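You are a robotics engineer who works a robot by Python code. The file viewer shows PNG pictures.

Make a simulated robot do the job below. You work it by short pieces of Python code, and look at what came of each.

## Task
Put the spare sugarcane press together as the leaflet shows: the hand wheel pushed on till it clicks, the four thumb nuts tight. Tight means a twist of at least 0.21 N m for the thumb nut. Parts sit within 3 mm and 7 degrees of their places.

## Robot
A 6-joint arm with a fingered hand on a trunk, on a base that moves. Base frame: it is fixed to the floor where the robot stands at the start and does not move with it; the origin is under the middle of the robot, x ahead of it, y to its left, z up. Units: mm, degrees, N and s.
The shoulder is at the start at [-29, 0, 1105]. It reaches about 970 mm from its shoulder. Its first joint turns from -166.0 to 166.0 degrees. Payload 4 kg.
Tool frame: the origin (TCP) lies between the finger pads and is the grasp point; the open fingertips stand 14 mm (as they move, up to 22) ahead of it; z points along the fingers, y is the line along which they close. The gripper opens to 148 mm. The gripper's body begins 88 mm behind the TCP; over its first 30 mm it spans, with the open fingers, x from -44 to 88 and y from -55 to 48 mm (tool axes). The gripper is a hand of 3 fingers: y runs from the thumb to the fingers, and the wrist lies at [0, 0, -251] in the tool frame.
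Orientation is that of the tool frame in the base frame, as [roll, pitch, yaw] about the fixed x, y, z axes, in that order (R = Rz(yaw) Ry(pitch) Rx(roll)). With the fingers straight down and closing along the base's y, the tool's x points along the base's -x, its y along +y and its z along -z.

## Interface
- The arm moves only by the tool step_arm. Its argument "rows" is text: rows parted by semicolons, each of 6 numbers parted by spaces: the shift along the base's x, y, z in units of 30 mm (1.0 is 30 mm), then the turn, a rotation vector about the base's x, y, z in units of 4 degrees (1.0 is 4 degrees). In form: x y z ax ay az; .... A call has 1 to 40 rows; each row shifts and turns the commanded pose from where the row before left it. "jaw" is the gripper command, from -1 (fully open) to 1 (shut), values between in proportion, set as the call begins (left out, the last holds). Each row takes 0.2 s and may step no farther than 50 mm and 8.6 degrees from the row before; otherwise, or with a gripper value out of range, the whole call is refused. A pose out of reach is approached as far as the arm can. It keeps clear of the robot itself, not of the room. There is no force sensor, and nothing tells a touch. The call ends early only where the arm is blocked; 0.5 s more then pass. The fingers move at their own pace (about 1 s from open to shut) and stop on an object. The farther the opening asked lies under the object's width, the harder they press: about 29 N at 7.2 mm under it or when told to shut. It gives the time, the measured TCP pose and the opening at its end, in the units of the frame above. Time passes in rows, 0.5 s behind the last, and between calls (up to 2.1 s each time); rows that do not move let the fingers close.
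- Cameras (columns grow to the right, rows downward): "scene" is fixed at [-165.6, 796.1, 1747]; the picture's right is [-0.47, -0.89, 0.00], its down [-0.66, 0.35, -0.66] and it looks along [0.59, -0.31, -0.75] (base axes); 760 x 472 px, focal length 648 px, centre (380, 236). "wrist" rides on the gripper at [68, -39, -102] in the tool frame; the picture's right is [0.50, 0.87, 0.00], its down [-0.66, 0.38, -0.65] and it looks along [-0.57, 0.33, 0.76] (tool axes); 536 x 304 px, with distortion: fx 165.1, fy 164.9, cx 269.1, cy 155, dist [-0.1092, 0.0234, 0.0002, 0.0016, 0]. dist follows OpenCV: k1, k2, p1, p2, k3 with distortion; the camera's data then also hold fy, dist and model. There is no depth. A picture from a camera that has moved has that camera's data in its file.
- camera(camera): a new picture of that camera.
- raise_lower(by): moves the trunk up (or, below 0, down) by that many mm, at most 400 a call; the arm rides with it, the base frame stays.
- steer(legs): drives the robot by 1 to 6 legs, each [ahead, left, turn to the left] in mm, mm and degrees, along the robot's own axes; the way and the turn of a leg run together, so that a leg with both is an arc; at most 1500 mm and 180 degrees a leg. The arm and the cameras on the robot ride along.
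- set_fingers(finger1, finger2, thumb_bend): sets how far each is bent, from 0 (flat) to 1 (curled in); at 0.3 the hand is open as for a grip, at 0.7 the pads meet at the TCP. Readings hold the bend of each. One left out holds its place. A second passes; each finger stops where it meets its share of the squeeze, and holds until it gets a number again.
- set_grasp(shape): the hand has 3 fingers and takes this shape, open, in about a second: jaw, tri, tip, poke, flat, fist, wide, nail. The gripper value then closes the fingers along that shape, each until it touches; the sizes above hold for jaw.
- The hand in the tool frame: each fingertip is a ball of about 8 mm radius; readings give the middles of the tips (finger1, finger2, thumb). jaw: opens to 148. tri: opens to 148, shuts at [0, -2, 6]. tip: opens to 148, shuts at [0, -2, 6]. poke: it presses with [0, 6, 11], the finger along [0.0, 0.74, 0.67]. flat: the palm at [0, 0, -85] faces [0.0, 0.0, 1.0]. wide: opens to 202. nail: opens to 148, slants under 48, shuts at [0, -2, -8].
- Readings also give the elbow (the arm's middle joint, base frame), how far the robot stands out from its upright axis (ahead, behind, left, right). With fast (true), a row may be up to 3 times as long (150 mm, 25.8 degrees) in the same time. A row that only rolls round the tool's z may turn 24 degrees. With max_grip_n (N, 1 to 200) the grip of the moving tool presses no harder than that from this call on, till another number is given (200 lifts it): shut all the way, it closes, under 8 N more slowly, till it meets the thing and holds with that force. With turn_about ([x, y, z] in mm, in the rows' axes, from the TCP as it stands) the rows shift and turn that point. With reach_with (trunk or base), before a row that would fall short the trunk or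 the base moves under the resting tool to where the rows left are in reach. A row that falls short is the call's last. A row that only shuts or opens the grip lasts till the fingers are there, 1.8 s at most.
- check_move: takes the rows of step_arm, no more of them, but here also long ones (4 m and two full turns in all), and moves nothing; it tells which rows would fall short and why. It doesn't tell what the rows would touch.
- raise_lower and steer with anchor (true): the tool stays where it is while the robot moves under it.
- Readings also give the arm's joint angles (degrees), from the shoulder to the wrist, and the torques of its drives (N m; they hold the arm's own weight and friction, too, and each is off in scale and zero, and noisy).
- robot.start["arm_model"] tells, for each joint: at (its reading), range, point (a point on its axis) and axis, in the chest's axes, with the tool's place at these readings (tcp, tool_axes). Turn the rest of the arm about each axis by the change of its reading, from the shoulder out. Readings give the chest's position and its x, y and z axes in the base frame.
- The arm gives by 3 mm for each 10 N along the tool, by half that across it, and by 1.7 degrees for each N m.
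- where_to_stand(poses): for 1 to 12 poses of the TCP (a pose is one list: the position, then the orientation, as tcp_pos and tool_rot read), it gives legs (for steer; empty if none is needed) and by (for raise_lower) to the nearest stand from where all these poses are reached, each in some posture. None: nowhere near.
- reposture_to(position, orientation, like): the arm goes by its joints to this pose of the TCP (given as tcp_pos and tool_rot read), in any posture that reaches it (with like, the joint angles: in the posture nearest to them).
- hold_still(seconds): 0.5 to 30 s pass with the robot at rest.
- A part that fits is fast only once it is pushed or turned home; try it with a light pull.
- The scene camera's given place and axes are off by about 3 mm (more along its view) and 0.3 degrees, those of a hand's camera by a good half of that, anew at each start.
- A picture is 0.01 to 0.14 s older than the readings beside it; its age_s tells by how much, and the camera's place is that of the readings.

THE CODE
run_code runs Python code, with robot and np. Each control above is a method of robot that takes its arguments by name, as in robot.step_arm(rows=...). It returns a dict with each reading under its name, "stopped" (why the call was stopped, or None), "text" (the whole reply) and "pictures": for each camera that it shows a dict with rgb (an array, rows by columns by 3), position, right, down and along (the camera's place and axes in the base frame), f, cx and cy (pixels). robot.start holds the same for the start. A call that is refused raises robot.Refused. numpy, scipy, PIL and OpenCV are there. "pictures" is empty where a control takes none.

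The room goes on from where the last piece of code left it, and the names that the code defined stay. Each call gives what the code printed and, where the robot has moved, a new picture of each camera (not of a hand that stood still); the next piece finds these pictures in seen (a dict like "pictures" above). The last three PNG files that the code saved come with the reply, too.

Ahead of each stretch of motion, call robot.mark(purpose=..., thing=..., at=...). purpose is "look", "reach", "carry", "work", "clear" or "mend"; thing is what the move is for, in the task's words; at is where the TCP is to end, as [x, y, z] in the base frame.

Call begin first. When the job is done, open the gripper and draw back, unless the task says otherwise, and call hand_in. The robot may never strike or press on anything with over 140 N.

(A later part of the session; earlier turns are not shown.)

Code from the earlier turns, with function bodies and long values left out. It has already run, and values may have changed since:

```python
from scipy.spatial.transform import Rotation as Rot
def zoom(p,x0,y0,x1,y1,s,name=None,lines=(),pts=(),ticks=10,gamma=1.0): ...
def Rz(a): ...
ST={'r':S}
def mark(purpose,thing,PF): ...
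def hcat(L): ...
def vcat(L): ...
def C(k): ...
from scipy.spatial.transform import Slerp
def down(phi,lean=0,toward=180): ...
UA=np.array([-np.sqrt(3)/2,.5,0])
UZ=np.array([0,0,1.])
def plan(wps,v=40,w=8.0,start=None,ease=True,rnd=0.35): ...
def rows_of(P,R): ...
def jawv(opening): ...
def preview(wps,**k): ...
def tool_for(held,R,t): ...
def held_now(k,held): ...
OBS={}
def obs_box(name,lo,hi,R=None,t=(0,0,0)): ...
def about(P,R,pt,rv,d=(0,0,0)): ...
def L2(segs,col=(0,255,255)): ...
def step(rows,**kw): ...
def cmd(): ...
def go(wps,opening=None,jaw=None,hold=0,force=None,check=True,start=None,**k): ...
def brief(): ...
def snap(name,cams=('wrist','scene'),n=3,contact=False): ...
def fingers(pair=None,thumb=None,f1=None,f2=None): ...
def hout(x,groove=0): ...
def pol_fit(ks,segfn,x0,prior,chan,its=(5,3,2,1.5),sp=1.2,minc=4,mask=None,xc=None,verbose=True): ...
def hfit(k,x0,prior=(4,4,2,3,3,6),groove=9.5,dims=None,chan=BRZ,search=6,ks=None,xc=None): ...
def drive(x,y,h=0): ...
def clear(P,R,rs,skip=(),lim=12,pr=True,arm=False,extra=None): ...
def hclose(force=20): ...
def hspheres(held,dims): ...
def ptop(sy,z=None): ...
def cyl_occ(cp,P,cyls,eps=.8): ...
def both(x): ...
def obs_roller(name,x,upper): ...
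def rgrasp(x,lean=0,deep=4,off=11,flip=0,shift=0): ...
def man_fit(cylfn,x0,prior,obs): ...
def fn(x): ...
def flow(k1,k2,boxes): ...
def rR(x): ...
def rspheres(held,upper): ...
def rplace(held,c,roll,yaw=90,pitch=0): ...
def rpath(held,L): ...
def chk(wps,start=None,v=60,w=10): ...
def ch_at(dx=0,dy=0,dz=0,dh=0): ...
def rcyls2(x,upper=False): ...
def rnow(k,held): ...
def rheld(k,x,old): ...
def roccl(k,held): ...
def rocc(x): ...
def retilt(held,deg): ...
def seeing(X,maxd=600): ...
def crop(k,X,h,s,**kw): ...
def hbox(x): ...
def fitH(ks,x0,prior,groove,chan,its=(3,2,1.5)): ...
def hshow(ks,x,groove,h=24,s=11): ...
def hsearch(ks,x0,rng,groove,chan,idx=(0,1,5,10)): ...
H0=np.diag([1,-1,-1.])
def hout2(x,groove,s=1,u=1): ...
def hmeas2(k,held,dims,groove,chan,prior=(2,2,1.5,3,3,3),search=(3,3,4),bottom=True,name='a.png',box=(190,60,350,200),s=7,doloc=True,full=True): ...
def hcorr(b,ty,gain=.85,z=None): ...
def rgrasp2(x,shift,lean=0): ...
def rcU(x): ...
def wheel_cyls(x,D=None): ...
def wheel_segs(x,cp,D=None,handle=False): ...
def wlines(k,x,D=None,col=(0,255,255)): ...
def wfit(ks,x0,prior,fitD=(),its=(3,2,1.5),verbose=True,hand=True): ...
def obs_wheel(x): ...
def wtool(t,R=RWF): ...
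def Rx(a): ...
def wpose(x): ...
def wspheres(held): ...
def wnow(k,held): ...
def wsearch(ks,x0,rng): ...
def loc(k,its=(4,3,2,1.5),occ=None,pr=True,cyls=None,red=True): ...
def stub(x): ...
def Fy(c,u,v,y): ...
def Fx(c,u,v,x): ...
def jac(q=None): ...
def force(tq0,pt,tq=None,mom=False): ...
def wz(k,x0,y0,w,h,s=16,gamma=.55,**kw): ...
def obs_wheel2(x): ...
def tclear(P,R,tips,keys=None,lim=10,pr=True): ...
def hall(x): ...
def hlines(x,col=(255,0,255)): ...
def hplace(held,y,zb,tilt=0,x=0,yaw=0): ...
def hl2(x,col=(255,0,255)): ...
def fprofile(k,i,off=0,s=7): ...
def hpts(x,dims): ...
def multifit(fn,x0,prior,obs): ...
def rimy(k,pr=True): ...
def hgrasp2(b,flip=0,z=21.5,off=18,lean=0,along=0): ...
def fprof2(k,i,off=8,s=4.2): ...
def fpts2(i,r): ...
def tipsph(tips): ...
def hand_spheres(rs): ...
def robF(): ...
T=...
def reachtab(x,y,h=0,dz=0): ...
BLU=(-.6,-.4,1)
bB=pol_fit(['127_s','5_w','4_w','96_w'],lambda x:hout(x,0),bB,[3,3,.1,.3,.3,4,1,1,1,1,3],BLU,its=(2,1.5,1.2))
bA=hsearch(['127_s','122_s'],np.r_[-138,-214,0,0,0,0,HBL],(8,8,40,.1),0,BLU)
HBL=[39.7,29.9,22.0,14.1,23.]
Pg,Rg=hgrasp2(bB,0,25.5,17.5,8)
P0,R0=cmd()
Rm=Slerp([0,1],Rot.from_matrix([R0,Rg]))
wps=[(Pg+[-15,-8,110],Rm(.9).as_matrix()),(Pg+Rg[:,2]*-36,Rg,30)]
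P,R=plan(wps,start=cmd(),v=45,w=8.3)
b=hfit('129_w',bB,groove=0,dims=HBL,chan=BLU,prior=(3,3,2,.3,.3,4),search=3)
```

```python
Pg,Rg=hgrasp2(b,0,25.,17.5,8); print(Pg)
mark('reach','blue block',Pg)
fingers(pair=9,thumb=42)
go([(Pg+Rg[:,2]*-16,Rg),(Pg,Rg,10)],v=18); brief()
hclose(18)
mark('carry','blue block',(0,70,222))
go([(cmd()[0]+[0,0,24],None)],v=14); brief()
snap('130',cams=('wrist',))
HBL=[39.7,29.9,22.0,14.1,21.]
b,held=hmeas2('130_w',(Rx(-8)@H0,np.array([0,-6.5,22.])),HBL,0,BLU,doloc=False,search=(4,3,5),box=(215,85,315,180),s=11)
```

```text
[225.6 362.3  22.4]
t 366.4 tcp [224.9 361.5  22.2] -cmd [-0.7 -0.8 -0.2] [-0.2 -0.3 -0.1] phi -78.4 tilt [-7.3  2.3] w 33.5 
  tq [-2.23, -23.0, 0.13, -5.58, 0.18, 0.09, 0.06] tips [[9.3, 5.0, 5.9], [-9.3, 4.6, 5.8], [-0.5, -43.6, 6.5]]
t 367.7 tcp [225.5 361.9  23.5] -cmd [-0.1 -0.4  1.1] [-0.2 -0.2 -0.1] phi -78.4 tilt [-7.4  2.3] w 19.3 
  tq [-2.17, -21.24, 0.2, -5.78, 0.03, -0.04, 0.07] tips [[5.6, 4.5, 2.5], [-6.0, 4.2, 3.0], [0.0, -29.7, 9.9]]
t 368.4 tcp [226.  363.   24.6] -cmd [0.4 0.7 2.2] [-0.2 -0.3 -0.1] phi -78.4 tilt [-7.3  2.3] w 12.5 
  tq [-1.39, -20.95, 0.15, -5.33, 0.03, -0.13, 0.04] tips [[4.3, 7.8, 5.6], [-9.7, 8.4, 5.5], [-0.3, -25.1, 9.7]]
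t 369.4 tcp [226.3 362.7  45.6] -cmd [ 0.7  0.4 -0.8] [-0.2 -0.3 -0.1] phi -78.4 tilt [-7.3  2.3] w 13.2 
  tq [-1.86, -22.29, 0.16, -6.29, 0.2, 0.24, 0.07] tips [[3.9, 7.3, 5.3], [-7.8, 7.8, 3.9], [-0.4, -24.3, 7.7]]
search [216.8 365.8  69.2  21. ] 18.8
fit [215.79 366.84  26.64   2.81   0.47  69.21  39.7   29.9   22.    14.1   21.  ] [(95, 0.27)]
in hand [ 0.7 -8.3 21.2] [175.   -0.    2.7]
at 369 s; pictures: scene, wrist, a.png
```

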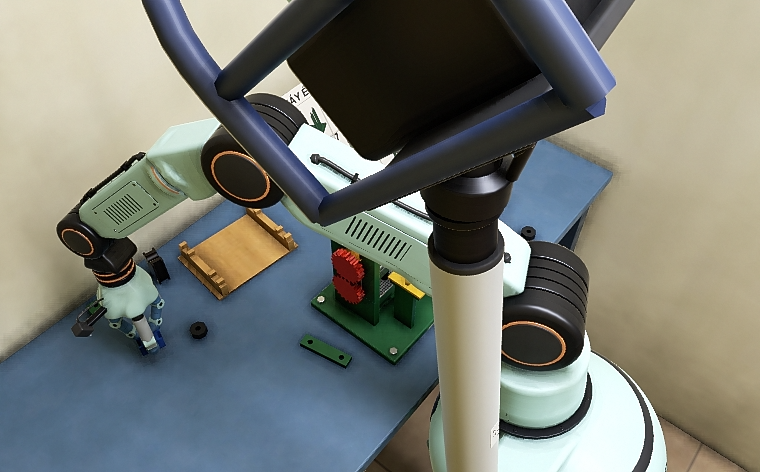

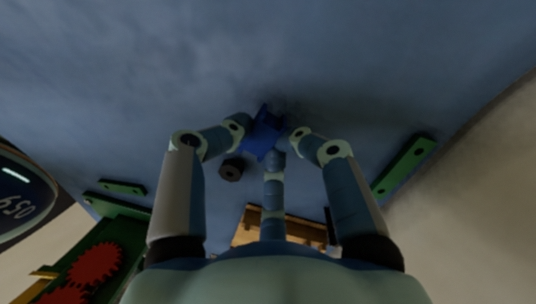

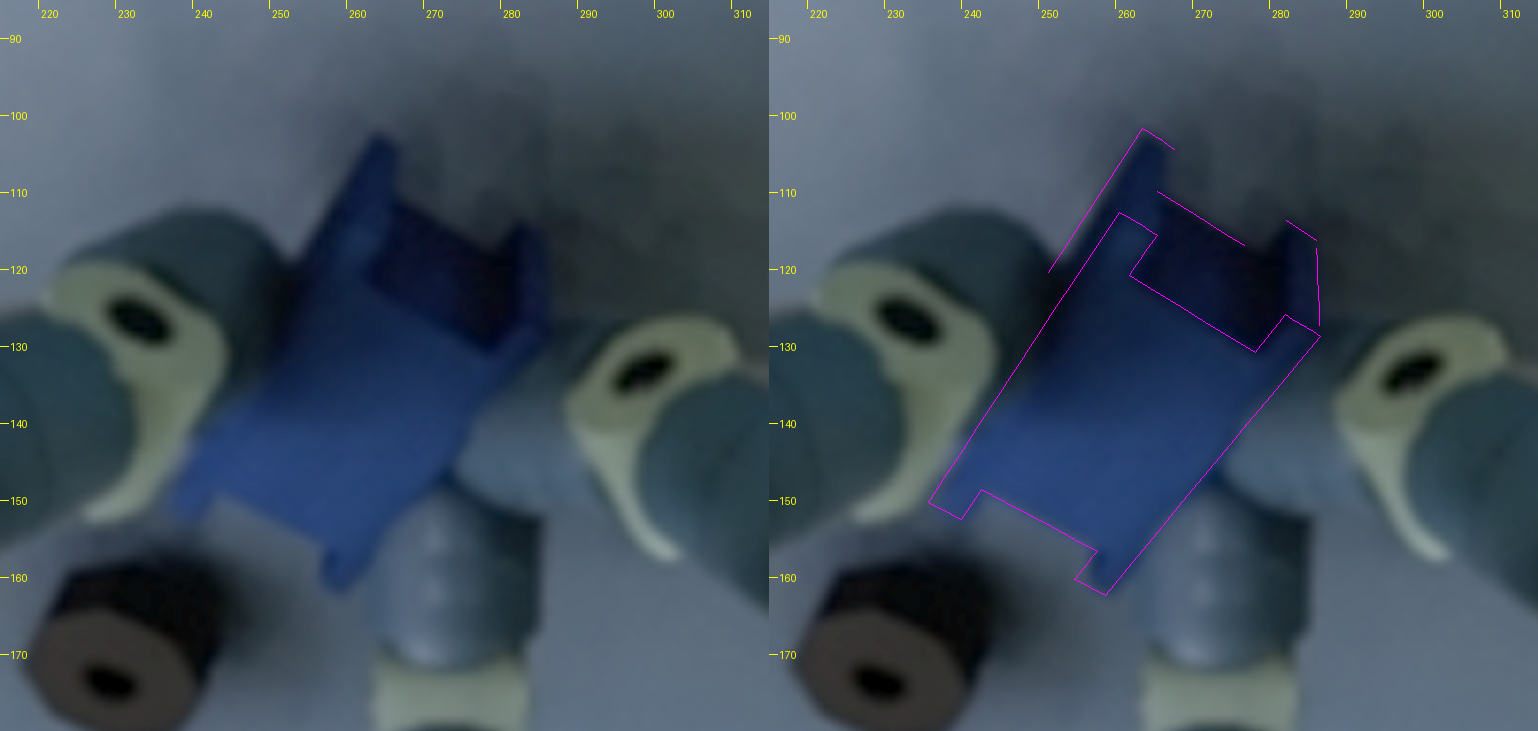

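```python
held=(Rx(-7)@held[0]@Rx(5)*1 if False else Rot.from_euler('xyz',[172.5,0,2.7],degrees=True).as_matrix(),np.array([0,-7.3,23.]))
tips=ST['r']['fingertips']
P1,R1=hplace(held,78.8,211,0)
P0,R0=cmd(); Rm=Slerp([0,1],Rot.from_matrix([R0,R1]))
wps=[(P0+[-15,-15,60],Rm(.1).as_matrix(),35),(np.array([70,180,262.]),Rm(.8).as_matrix()),(np.array([5,92,276.]),R1),(P1+[0,0,22],R1,25),(P1,R1,12)]
P,R=plan(wps,start=cmd(),v=45,w=8.3,rnd=.25); clear(P,R,tips,lim=20,arm=True,extra=hspheres(held,HBL)); preview(wps,start=cmd(),v=45,w=8.3,rnd=.25)
mark('carry','blue block',P1)
go(wps,v=45,w=8.3,rnd=.25); brief()
snap('131')
b,held=hmeas2('131_w',held,HBL,0,BLU,search=(2.5,2.5,3),prior=(2,2,1.5,3,3,3),box=(200,70,330,200),s=9)
TQ0=ST['r']['joint torques']
hcat([crop('131_s',(0,79,215),26,12,gamma=.7),crop('131_s',(0,79,215),26,12,gamma=.7,lines=hl2(b)+L2(ptop(1),(255,255,0)))]).save('b.png')
```

```text
clear: [('postLB', 5.1, 'held', 16), ('postLF', 5.1, 'held', 16), ('studLB', 9.2, 'held', 13), ('studLF', 9.2, 'held', 14), ('rU2', 17.6, 'held', 16)]
16 rows; qmin [-23.4  -7.7   0.   71.4   2.3  43.9  39.9] qmax [ 12.9  52.5   0.  134.   13.3  54.5  74.7] end [ 12.8  -3.9   0.  134.   13.3  43.9  64.7] err 0.0
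t 373.1 tcp [  1.2  70.4 233.2] -cmd [0.9 1.8 0.4] [0.1 0.2 0. ] phi -147.5 tilt [-0.2  7.6] w 13.2 
  tq [-0.38, -8.74, 0.17, -5.74, 0.14, 0.09, 0.07] tips [[3.9, 7.3, 5.3], [-6.0, 7.7, 4.4], [-0.4, -24.3, 7.7]]
loc 131_w 279 0.28 e [-0.29, 0.6, 1.12, 0.19, -0.1, 0.14] tcp [  1.1  68.6 233.6] -meas [-0.1 -1.8  0.4] -cmd [0.7 0.1 0.8]
search [ 0.3 78.3  1.3 21. ] 32.1
fit [  0.77  78.04 211.94  -0.86  -0.43   2.33  39.69  29.93  21.95  14.12  21.01] [(149, 0.31)]
in hand [ 0.1 -6.5 22.7] [171.6   0.3   0.5]
at 373 s; pictures: scene, wrist, a.png, b.png
```

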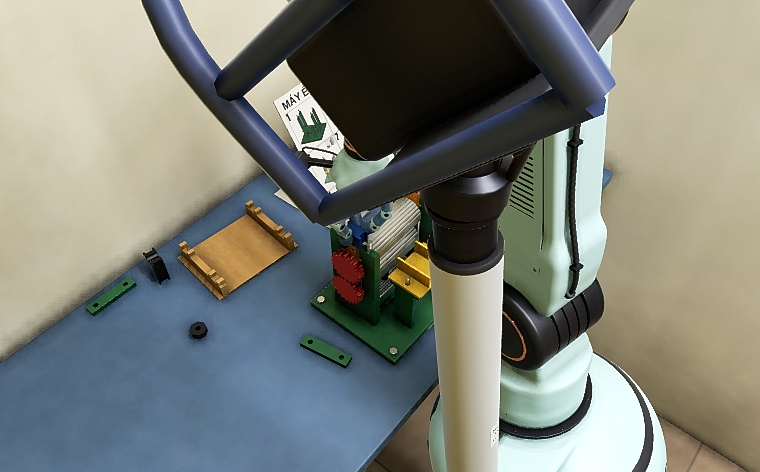

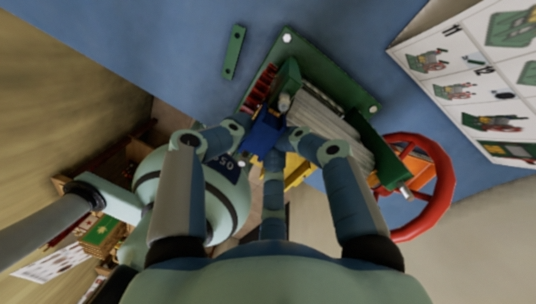

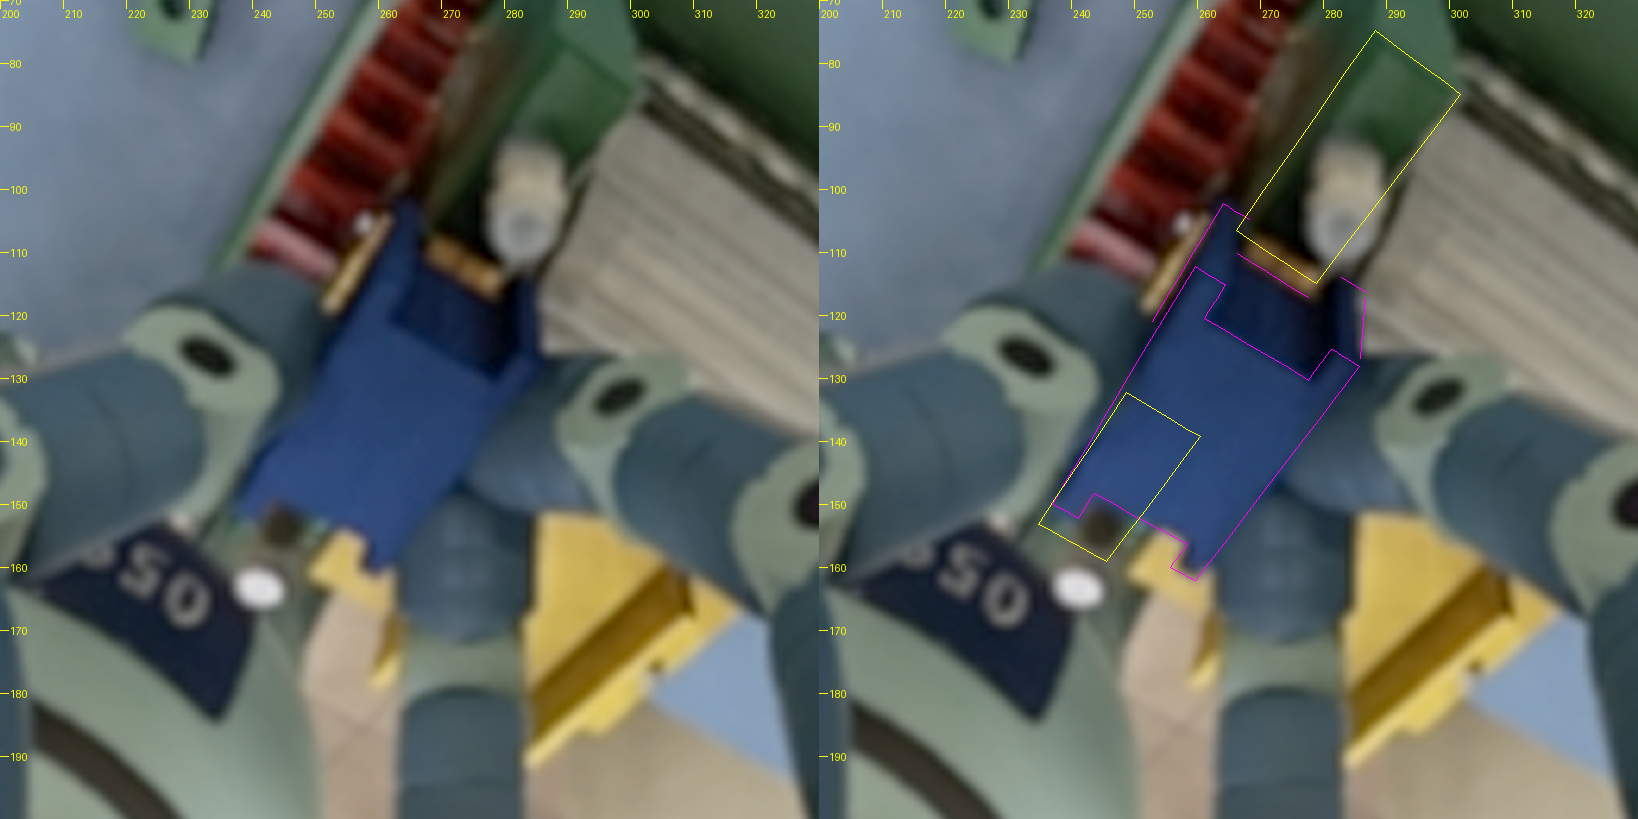

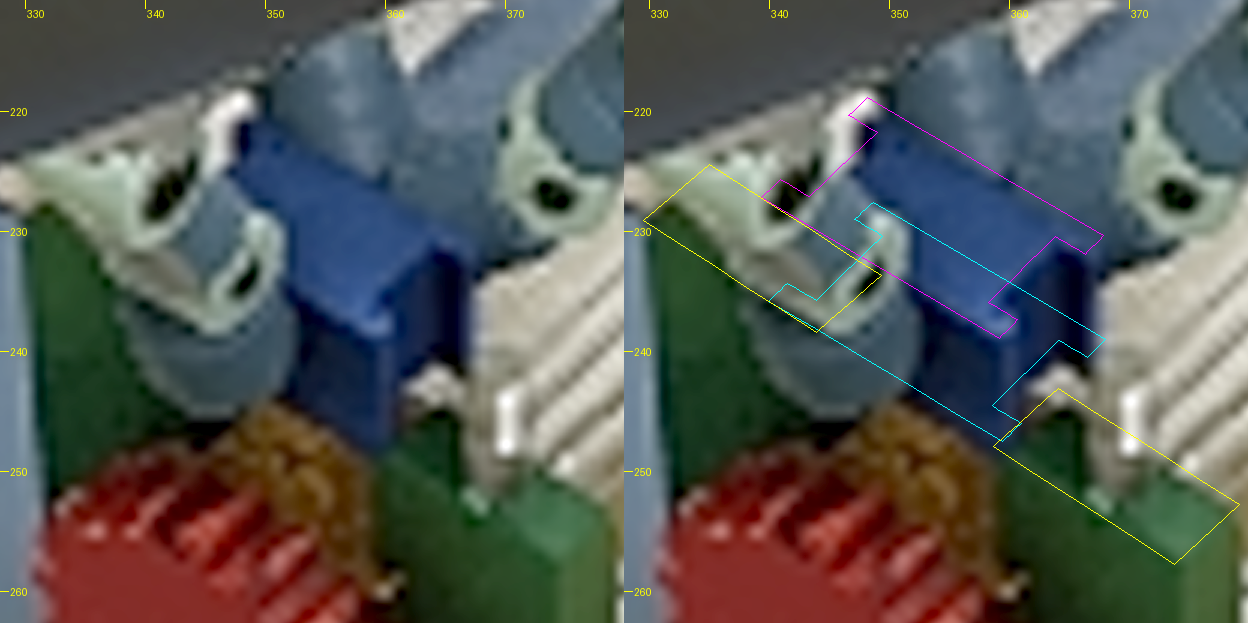

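```python
bb=np.r_[0.,77.8,210.6,-.8,-.4,2.2]
P0,R0=cmd(); Pa,Ra=about(P0,R0,bb[:3],np.array([.7,0,-2.]),(0,1.0,-3))
Pb=Pa+[0,0,-13.5]
mark('carry','blue block',Pb)
go([(Pa,Ra,3),(Pb,Ra,5)],w=2,rnd=.1); brief(); force(TQ0,(0,79,205))
snap('132')
b,held2=hmeas2('132_w',held,HBL,0,BLU,search=(2,2,2),prior=(2,2,.7,3,3,3),box=(200,70,330,200),s=7)
```

```text
t 374.6 tcp [ -0.5  70.2 216.1] -cmd [-0.5  0.9 -0.1] [0.  0.1 0.1] phi -149.4 tilt [0.2 8.2] w 13.2 
  tq [-0.76, -8.14, 0.2, -5.5, 0.67, 0.16, 0.0] tips [[3.9, 7.3, 5.3], [-6.0, 7.7, 4.4], [-0.4, -24.3, 7.7]]
force [-0.9 -3.   1.6] moment  res [ 1.4  0.3  0.   0.6 -0.1 -2.4]
loc 132_w 268 0.31 e [-0.2, 0.38, 0.88, 0.06, -0.06, 0.02] tcp [  0.3  68.7 216.5] -meas [ 0.9 -1.5  0.3] -cmd [ 0.3 -0.6  0.2]
search [ 0.1 78.2  0.5 21. ] 28.5
fit [ -0.23  79.41 195.54   3.17   2.08  -0.25  39.71  29.91  21.97  14.12  21.  ] [(134, 0.27)]
in hand [-0.5 -7.7 22.2] [175.1  -2.2   1.5]
at 375 s; pictures: scene, wrist, a.png
```

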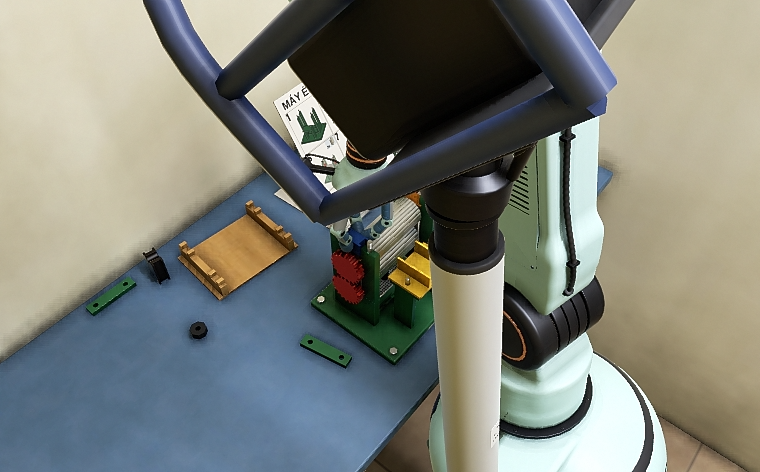

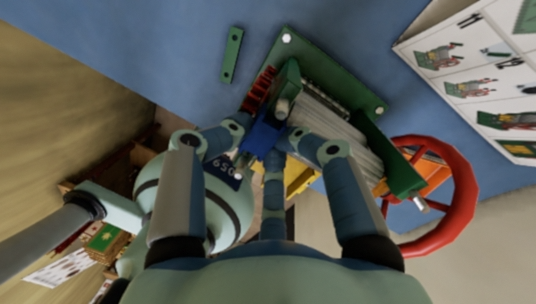

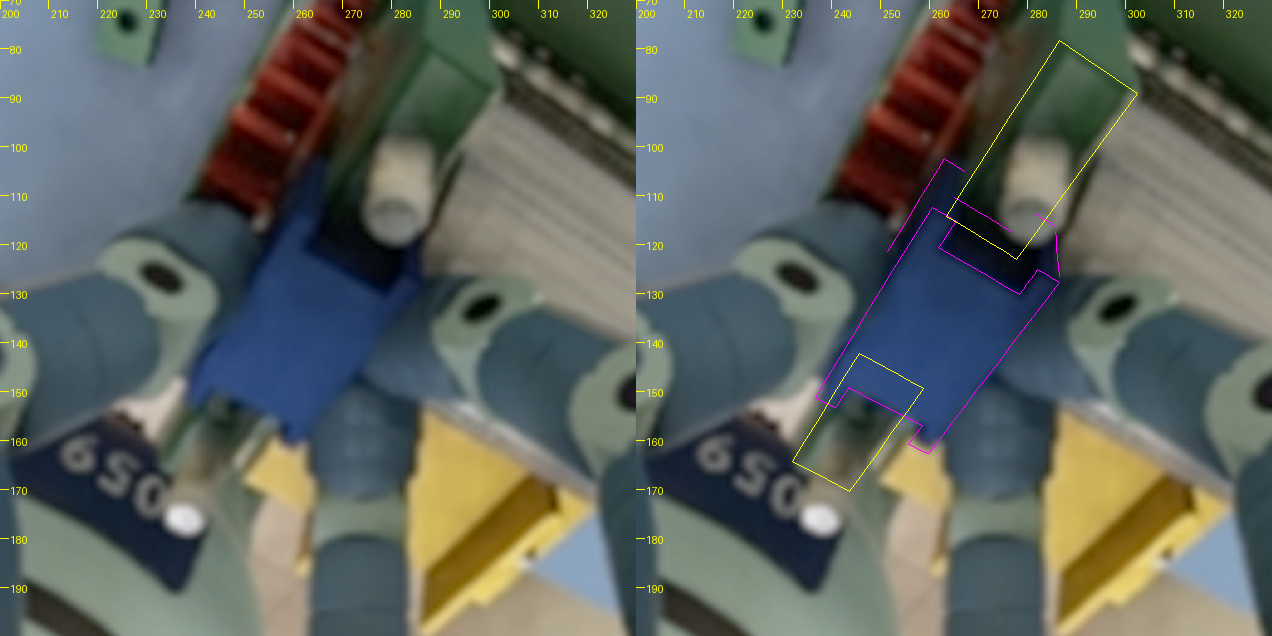

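```python
P0,R0=cmd()
mark('clear','blue block',P0+[0,-4,55])
step(['0 0 0 0 0 0']*2,jaw=jawv(46))
snap('133',n=2); loc('133_w')
bbL=np.r_[0,78.8,182.4,0,0,0,39.7,29.9,22,14.1,23]
hcat([zoom(C('133_w'),200,60,330,190,6,gamma=.6,lines=hlines(bbL)),crop('133_s',(0,79,200),26,12,gamma=.7,lines=hl2(bbL))]).save('a.png')
Pg,Rg=hgrasp2(bA,1,25.,17.5,10); print(Pg)
def yawpath(R0,R1,s,turn):
    """orientation at fraction s, turning about the vertical by 'turn' degrees in all"""
    Ra=Rz(-turn)@R1; return Rz(turn*s)@Slerp([0,1],Rot.from_matrix([R0,Ra]))(s).as_matrix()
def phi(R): return np.degrees(np.arctan2(*(R@UA)[[1,0]]))
turn=(phi(Rg)-phi(R0))%360; print(turn)
wps=[(P0+[0,-4,50],R0,25),(np.array([-25,10,285.]),yawpath(R0,Rg,.25,turn)),(np.array([-110,-110,255.]),yawpath(R0,Rg,.62,turn)),(np.array([-139,-188,150.]),yawpath(R0,Rg,.92,turn)),(Pg+Rg[:,2]*-38,Rg,30)]
P,R=plan(wps,start=cmd(),v=45,w=8.3,rnd=.25); clear(P[3:],R[3:],31,lim=30,arm=True); preview(wps,start=cmd(),v=45,w=8.3,rnd=.25); clear(Pg,Rg,(9,9,43),lim=30,arm=True)
```

```text
loc 133_w 266 0.27 e [-0.06, 0.85, 1.12, 0.11, -0.05, 0.05] tcp [  0.6  69.3 217.1] -meas [-0.8 -0.5  1.1] -cmd [ 0.6 -0.   0.9]
[-135.7 -196.    21.8]
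169.7308778411935
clear: [('whrim', 19.8, 'body', 23), ('blueA', 23.4, 'thd', 23), ('studLB', 23.8, 'f1d', 0), ('studLF', 24.0, 'f2d', 0), ('studRF', 28.3, 'f2d', 9)]
26 rows; qmin [  13.2   -7.4    0.   127.7  -33.6    1.1 -119.9] qmax [ 53.   26.5   0.  140.6  15.4  59.4  65.7] end [ 52.1  26.5   0.  140.5 -33.6   1.1 -98.6] err 0.0
clear: [('blueA', -0.4, 'f2d', 0), ('table', 3.5, 'f2d', 0), ('nutA', 19.7, 'thd', 0), ('whrim', 28.4, 'body', 0)]
at 376 s; pictures: scene, wrist, a.png
```

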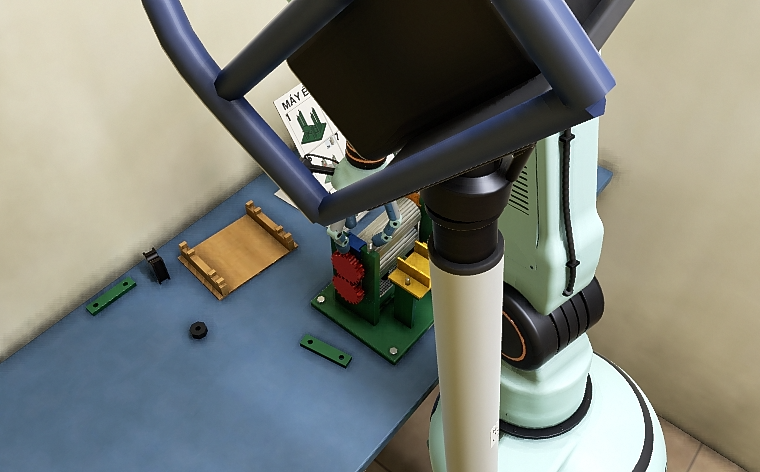

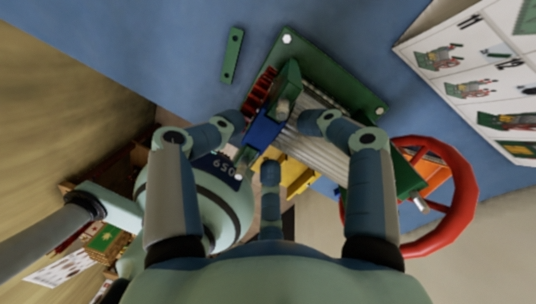

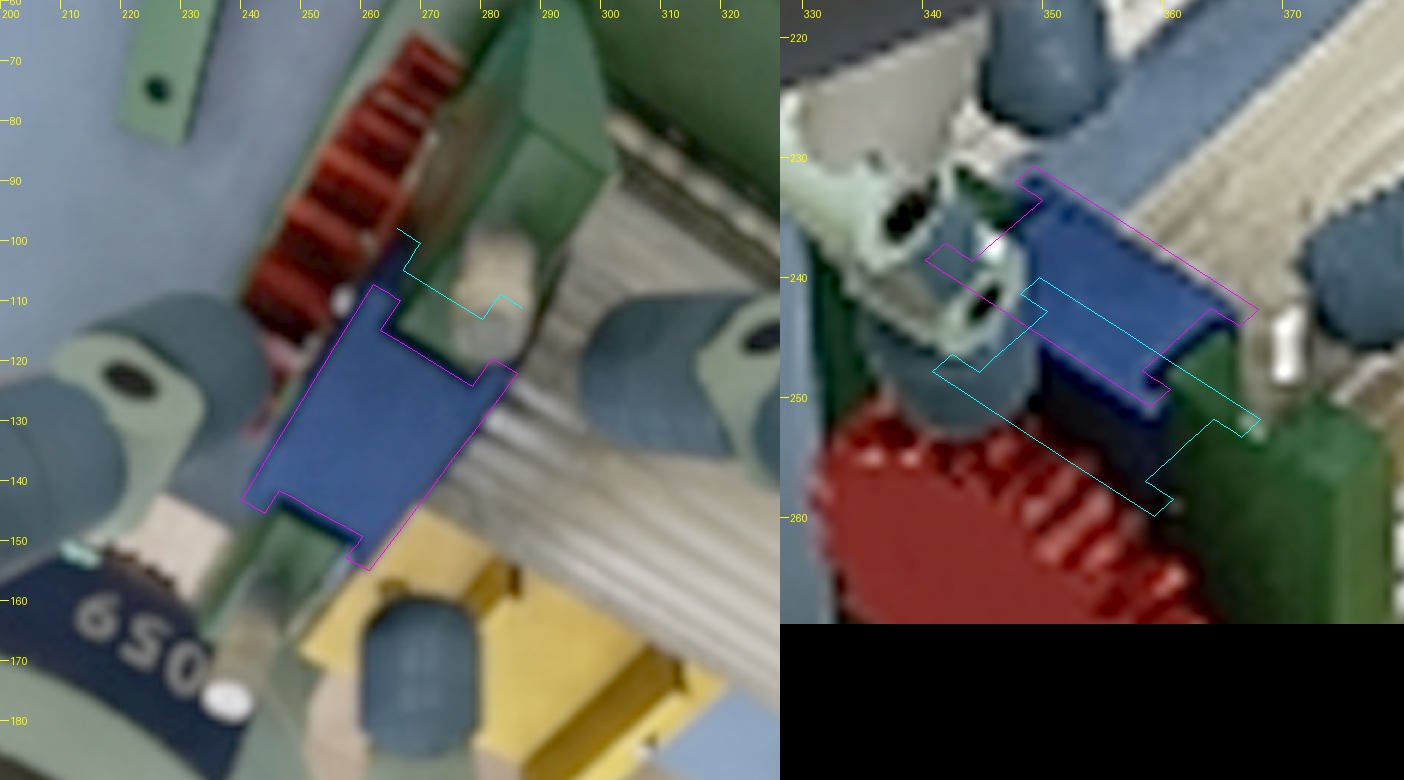

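```python
obs_box('blL',(-20,67.8,182),(20,89.8,205.4))
Pg,Rg=hgrasp2(bA,0,25.,17.5,11); print(Pg,phi(Rg))
Rm=Slerp([0,1],Rot.from_matrix([R0,Rg]))
wps=[(P0+[0,-4,50],R0,25),(np.array([-25,10,285.]),Rm(.25).as_matrix()),(np.array([-125,-150,270.]),Rm(.7).as_matrix()),(np.array([-146,-240,150.]),Rg),(Pg+Rg[:,2]*-38,Rg,30)]
P,R=plan(wps,start=cmd(),v=45,w=8.3,rnd=.25); clear(P[3:],R[3:],31,lim=35,arm=True); preview(wps,start=cmd(),v=45,w=8.3,rnd=.25); clear(Pg,Rg,(9,9,43),lim=30,arm=True)
print(robot.check_move(rows='; '.join(rows_of(P,R)))['text'])
```

```text
[-142.1 -234.2   21.4] -159.91745157736753
clear: [('blueA', 23.5, 'thd', 14), ('nutA', 25.1, 'f1d', 14), ('studLF', 26.7, 'f2d', 0), ('studLB', 26.9, 'f1d', 0), ('whrim', 27.4, 'f1d', 4), ('studRF', 30.2, 'f1d', 4)]
17 rows; qmin [ 13.2  -9.5   0.  119.8  13.6  33.4   9.6] qmax [ 68.   35.4   0.  135.3  25.6  57.7  65.3] end [ 66.4  35.4   0.  119.8  25.6  33.4   9.6] err 0.0
clear: [('blueA', 1.7, 'f2d', 0), ('table', 3.1, 'f1d', 0), ('nutA', 14.5, 'f1d', 0)]
every row is in reach
fingertips at the last pose, as now bent (base frame): [[465.0, 153.0, 810.0], [413.0, 142.0, 809.0], [429.0, 192.0, 817.0]]
at 376 s; pictures: scene, wrist
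```

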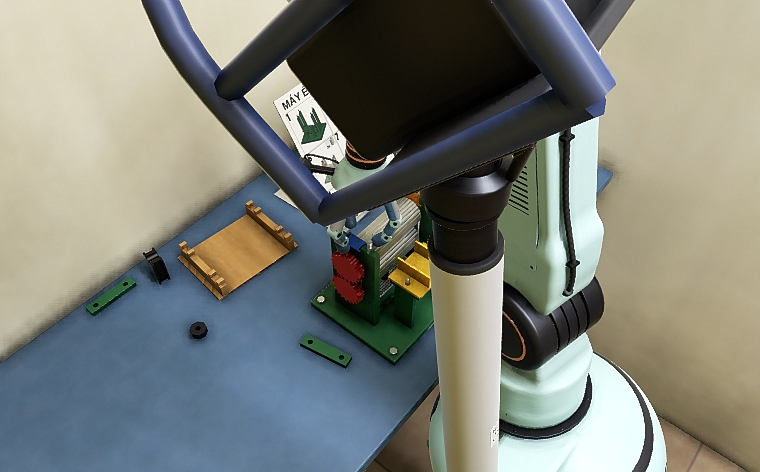

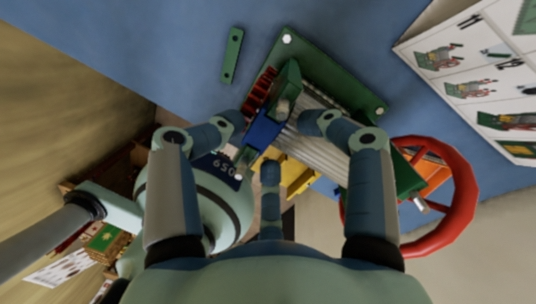

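```python
mark('reach','blue block',wps[-1][0])
go(wps,v=45,w=8.3,rnd=.25); brief()
snap('134',cams=('wrist',))
HBL=[39.7,29.9,22.0,14.1,22.]
b=hfit('134_w',bA,groove=0,dims=HBL,chan=BLU,prior=(3,3,1,.3,.3,4),search=4)
hcat([zoom(C('134_w'),210,60,330,170,6,gamma=.7),zoom(C('134_w'),210,60,330,170,6,gamma=.7,lines=hlines(b))]).save('a.png')
```

```text
t 380.0 tcp [-143.8 -242.1   59.1] -cmd [-0.5 -0.7  0.4] [ 0.  -0.   0.2] phi -159.8 tilt [ 1.8 10.8] w 47.4 
  tq [1.7, -16.26, 0.31, -3.24, 0.18, 0.22, 0.0] tips [[26.7, 16.1, 4.9], [-25.9, 15.1, 5.9], [0.4, -31.5, 5.9]]
fit [-135.49 -215.95    0.43   -0.03    0.28   -8.94   39.71   29.92   21.96   14.1    22.  ] [(98, 0.13)]
at 380 s; pictures: scene, wrist, a.png
```

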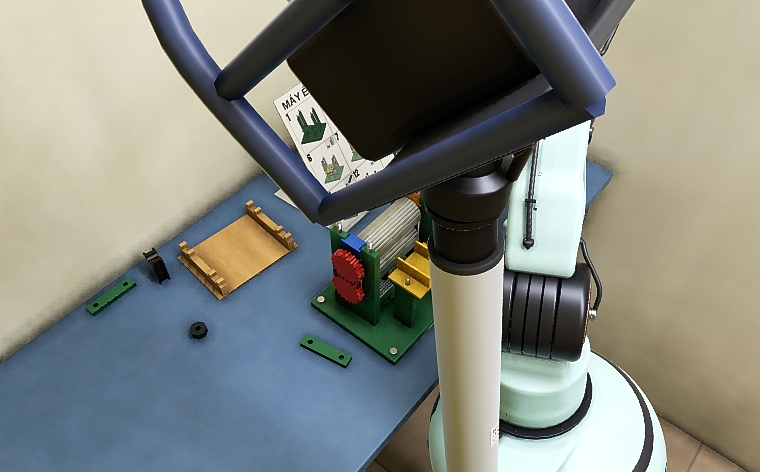

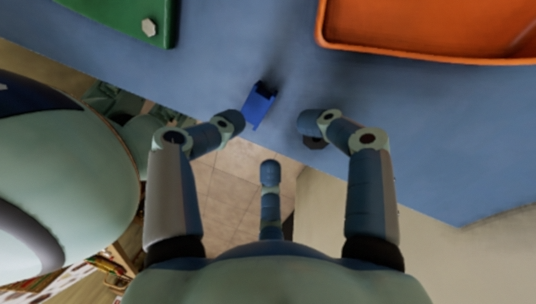

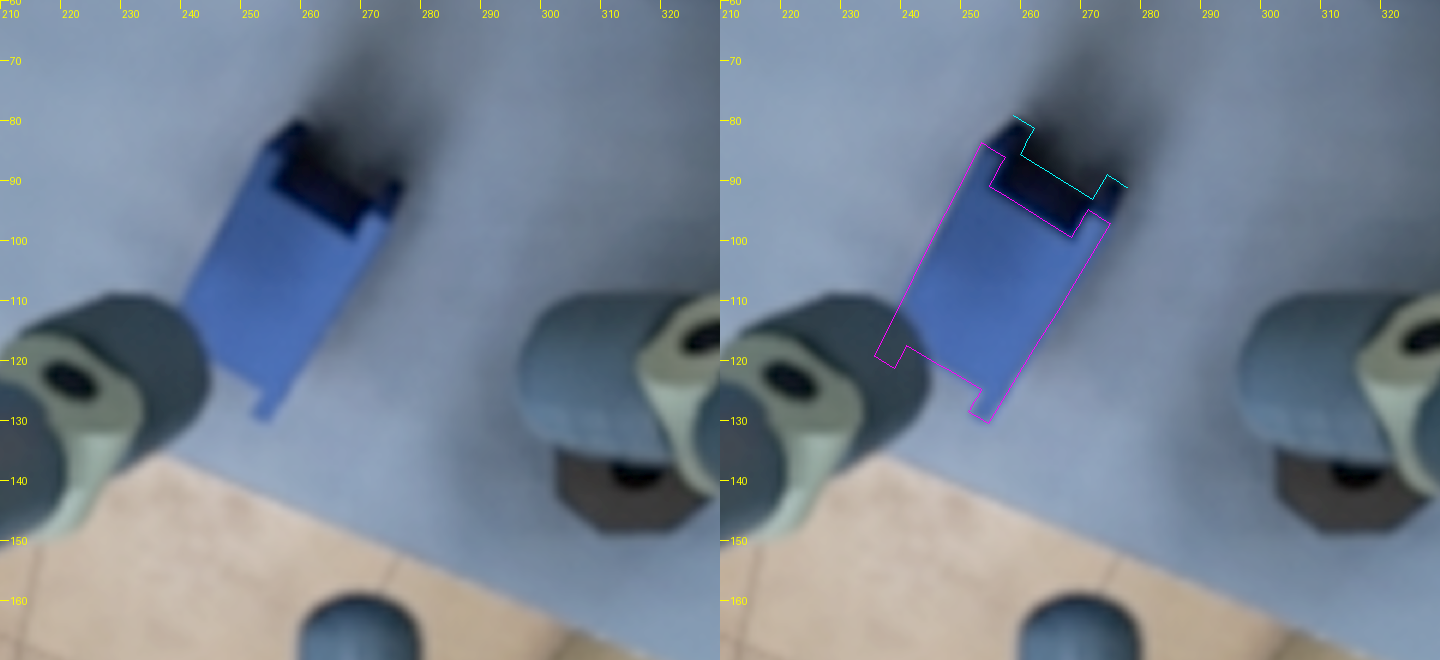

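```python
Pg,Rg=hgrasp2(b,0,25.5,17.5,11); print(Pg)
mark('reach','blue block',Pg)
fingers(pair=9,thumb=42)
go([(Pg+Rg[:,2]*-16,Rg),(Pg,Rg,10)],v=18); brief()
hclose(18)
mark('carry','blue block',(0,-68,222))
go([(cmd()[0]+[0,0,24],None)],v=14); brief()
snap('135',cams=('wrist',))
b,held=hmeas2('135_w',(Rx(-10)@H0,np.array([0,-6.5,23.5])),HBL,0,BLU,doloc=False,search=(4,3,5),box=(215,85,315,180),s=11)
```

```text
[-138.5 -235.3   21.9]
t 382.5 tcp [-138.7 -236.3   22.1] -cmd [-0.1 -1.1  0.2] [-0.1  0.   0. ] phi -159.4 tilt [ 1.7 10.7] w 33.8 
  tq [1.85, -16.47, 0.23, -2.93, 0.19, 0.28, -0.02] tips [[7.3, 4.8, 5.2], [-7.6, 5.4, 6.3], [0.0, -42.6, 6.4]]
t 383.6 tcp [-138.9 -235.9   23.5] -cmd [-0.4 -0.6  1.6] [0. 0. 0.] phi -159.4 tilt [ 1.7 10.8] w 19.3 
  tq [1.86, -15.69, 0.24, -2.7, 0.04, -0.18, 0.06] tips [[6.1, 3.6, 3.5], [-6.5, 3.4, 2.8], [-1.0, -28.0, 10.0]]
t 384.4 tcp [-137.8 -235.2   23.3] -cmd [0.7 0.1 1.4] [-0.1  0.   0. ] phi -159.4 tilt [ 1.7 10.7] w 10.3 
  tq [1.62, -14.35, 0.19, -2.62, 0.15, -0.19, -0.01] tips [[6.0, 7.4, 6.8], [-7.0, 7.1, 5.5], [-0.2, -25.9, 9.4]]
t 385.4 tcp [-138.8 -233.8   46. ] -cmd [-0.3  1.5  0.1] [-0.1  0.   0. ] phi -159.4 tilt [ 1.7 10.7] w 11.9 
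  tq [1.93, -16.3, 0.23, -3.47, 0.03, 0.36, 0.06] tips [[5.2, 7.2, 6.0], [-5.9, 7.1, 5.0], [0.1, -24.9, 7.8]]
search [-136.5 -223.9  -10.    22. ] 44.2
fit [-137.62 -224.25   22.84   -0.3     0.33   -9.76   39.7    29.91   21.97   14.13   22.  ] [(121, 0.19)]
in hand [-1.  -5.5 24.8] [168.8  -0.1   1. ]
at 385 s; pictures: scene, wrist, a.png
```

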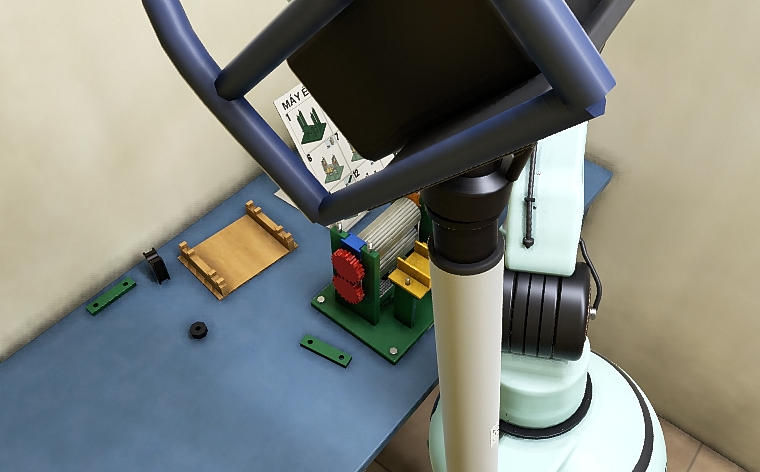

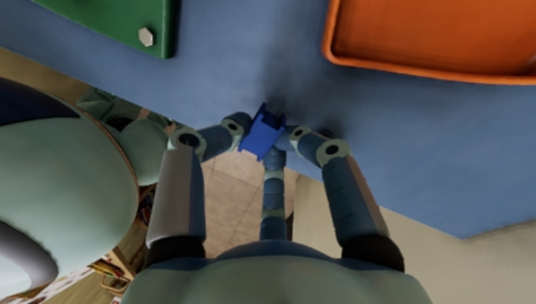

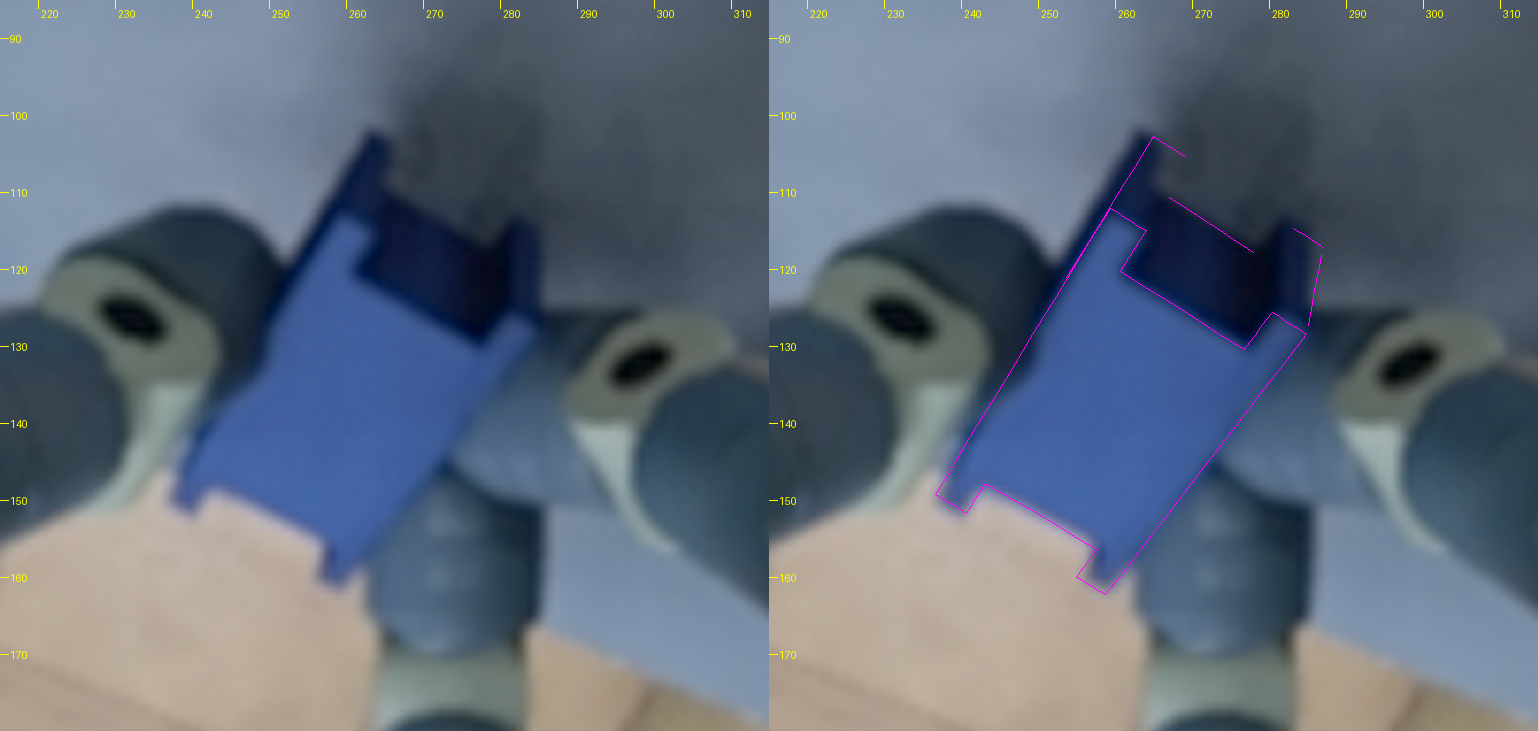

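```python
def reroll(held,H,d):
    """turn the held block about its top centre by d degrees about the tool's x"""
    Rh,th=held; top=th+Rh@[0,0,H]; R2=Rx(d)@Rh; return R2,top-R2@[0,0,H]
held=reroll(held,22,5.); print(held[1],Rot.from_matrix(held[0]).as_euler('xyz',degrees=True))
x=np.r_[held_now('135_w',held),HBL]
zoom(C('135_w'),215,85,315,180,8,gamma=.7,lines=hlines(x)).save('a.png')
def hplace(held,y,zb,tilt=0,x=0,yaw=0,ph=-150):
    Rb=Rx(-tilt)@Rz(yaw)
    P,R=tool_for(held,Rb,(x,y,zb))
    if np.cos(np.radians(phi(R)-ph))<0: P,R=tool_for(held,Rb@Rz(180),(x,y,zb))
    return P,R
tips=ST['r']['fingertips']
for ph in (30,-150):
  for tilt in (0,5,10,14):
    for zb in (202,198):
        P1,R1=hplace(held,-79.2,zb,tilt,ph=ph); print(ph,tilt,zb,P1,np.degrees((R1@UZ)[:2]).round(1),end=' '); tclear(P1,R1,tips,lim=6)
```

```text
[-1.  -7.4 25.1] [173.8  -0.2   1. ]
30 0 202 [ -1.  -69.1 226.1] [-0.2 -6.2] [('whrim', -6.7, 'thm', 0)]
30 0 198 [ -1.  -69.1 222.1] [-0.2 -6.2] [('whrim', -8.8, 'thm', 0), ('postRF', 5.9, 'f1d', 0)]
30 5 202 [ -1.  -67.  225.2] [ -0.2 -11.2] [('whrim', -2.2, 'thm', 0)]
30 5 198 [ -1.  -67.  221.2] [ -0.2 -11.2] [('whrim', -4.1, 'thm', 0)]
30 10 202 [ -1.  -65.1 224. ] [ -0.2 -16. ] [('whrim', 2.0, 'thm', 0)]
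30 10 198 [ -1.  -65.1 220. ] [ -0.2 -16. ] [('whrim', 0.6, 'thm', 0)]
30 14 202 [ -1.  -63.6 223. ] [ -0.2 -19.8] [('whrim', 5.5, 'thm', 0)]
30 14 198 [ -1.  -63.6 219. ] [ -0.2 -19.8] [('whrim', 4.3, 'thm', 0)]
-150 0 202 [  1.  -89.3 226.1] [0.2 6.2] [('whrim', -9.6, 'f2m', 0)]
-150 0 198 [  1.  -89.3 222.1] [0.2 6.2] [('whrim', -11.0, 'f2m', 0), ('postRB', 5.8, 'f1d', 0)]
-150 5 202 [  1.  -87.1 226.9] [0.2 1.2] [('whrim', -5.8, 'f2m', 0)]
-150 5 198 [  1.  -87.1 222.9] [0.2 1.2] [('whrim', -6.6, 'f2m', 0), ('postRB', 5.8, 'f1d', 0)]
-150 10 202 [  1.  -84.9 227.5] [ 0.2 -3.8] [('whrim', -1.9, 'f2m', 0)]
-150 10 198 [  1.  -84.9 223.5] [ 0.2 -3.8] [('whrim', -2.7, 'f2m', 0), ('postRB', 5.8, 'f1d', 0)]
-150 14 202 [  1.  -83.2 227.9] [ 0.2 -7.8] [('whrim', 0.8, 'f2m', 0)]
-150 14 198 [  1.  -83.2 223.9] [ 0.2 -7.8] [('whrim', 0.4, 'f2m', 0), ('postRB', 5.9, 'f1d', 0)]
at 385 s; pictures: a.png
```

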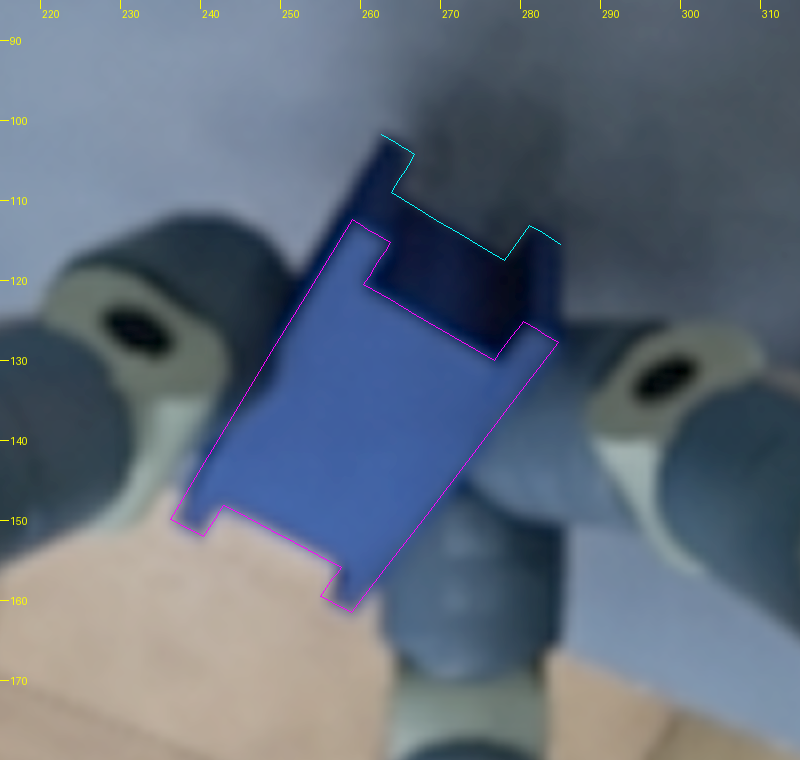

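```python
P1,R1=hplace(held,-78.5,212,10.5,ph=30)
P0,R0=cmd(); turn=(phi(R1)-phi(R0))%360; print(turn)
wps=[(P0+[-6,-3,70],yawpath(R0,R1,.1,turn),30),(np.array([-150,-215,215.]),yawpath(R0,R1,.4,turn)),(np.array([-95,-120,292.]),yawpath(R0,R1,.72,turn)),(np.array([-8,-58,285.]),R1),(P1+[0,5,24],R1,22),(P1,R1,12)]
P,R=plan(wps,start=cmd(),v=40,w=8.3,rnd=.25); clear(P,R,tips,lim=30,arm=True,skip=['blueA'],extra=hspheres(held,HBL)); preview(wps,start=cmd(),v=40,w=8.3,rnd=.25)
print(robot.check_move(rows='; '.join(rows_of(P,R)))['text'])
```

```text
189.21397519925895
clear: [('whrim', 4.7, 'thd', 29), ('postRB', 5.0, 'held', 29), ('postRF', 5.0, 'held', 29), ('studRB', 7.9, 'held', 29), ('studRF', 7.9, 'held', 29), ('rU0', 20.9, 'held', 29), ('table', 21.4, 'held', 0), ('nutA', 23.7, 'f1d', 0), ('wh3', 26.5, 'held', 29), ('wh4', 26.5, 'held', 29), ('brR', 29.0, 'held', 29)]
29 rows; qmin [ 17.3  -8.8   0.  119.1 -22.3  31.6 -94.9] qmax [ 65.5  36.9   0.  133.4  27.1  56.    8.5] end [ 17.8  -1.9   0.  133.4 -22.3  37.5 -91. ] err 0.0
every row is in reach
fingertips at the last pose, as now bent (base frame): [[492.0, 382.0, 984.0], [502.0, 386.0, 985.0], [509.0, 355.0, 991.0]]
at 385 s; pictures: scene, wrist
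```

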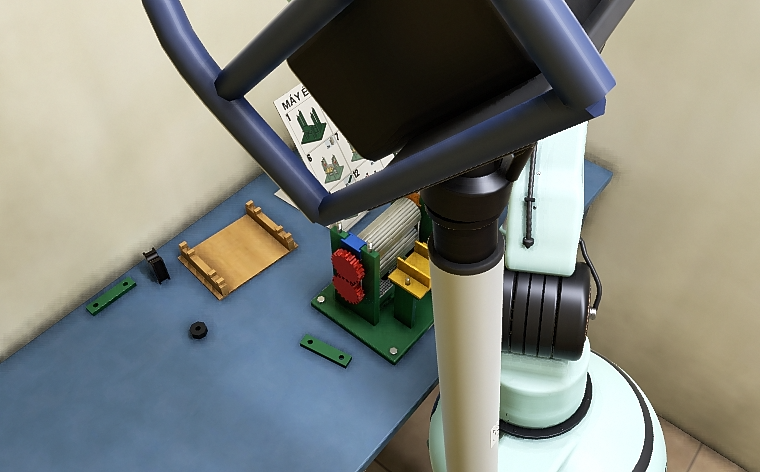

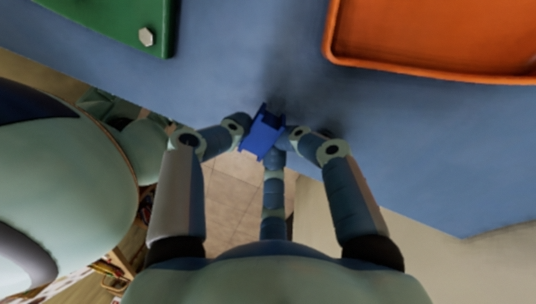

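```python
OBS.pop('blueA',None)
mark('carry','blue block',P1)
go(wps,v=40,w=8.3,rnd=.25); brief()
snap('136',cams=('wrist',))
b,held2=hmeas2('136_w',held,HBL,0,BLU,search=(2.5,2.5,3),prior=(2,2,1.,2,3,3),box=(200,70,330,200),s=9)
TQ0=ST['r']['joint torques']
x=np.r_[held_now('136_w',held),HBL]; print(x[:6])
zoom(C('136_w'),215,75,315,180,9,gamma=.6,lines=hlines(x)+L2(ptop(-1),(255,255,0))).save('b.png')
```

```text
t 391.7 tcp [ -1.8 -64.  234.1] -cmd [-0.7  0.2  0.2] [ 0.2 -0.2  0.1] phi 29.9 tilt [ -0.  -16.3] w 12.0 
  tq [-0.05, -8.4, 0.1, -5.38, -0.21, -0.02, 0.08] tips [[5.2, 7.2, 6.0], [-5.9, 7.1, 5.0], [-0.2, -24.4, 8.3]]
loc 136_w 212 0.34 e [-0.58, -1.21, -0.02, 0.01, -0.06, 0.16] tcp [ -0.9 -64.3 235.1] -meas [ 0.9 -0.3  1. ] -cmd [ 0.1 -0.1  1.2]
search [  -0.3  -78.  -179.4   22. ] 36.7
fit [  -0.13  -78.25  213.36   10.5     0.54 -179.39   39.69   29.94   21.94   14.13   22.01] [(142, 0.27)]
in hand [-0.6 -7.2 24.8] [174.   -0.7   0.7]
[   0.3  -78.5  213.1   10.3    0.2 -179.8]
at 392 s; pictures: scene, wrist, a.png, b.png
```

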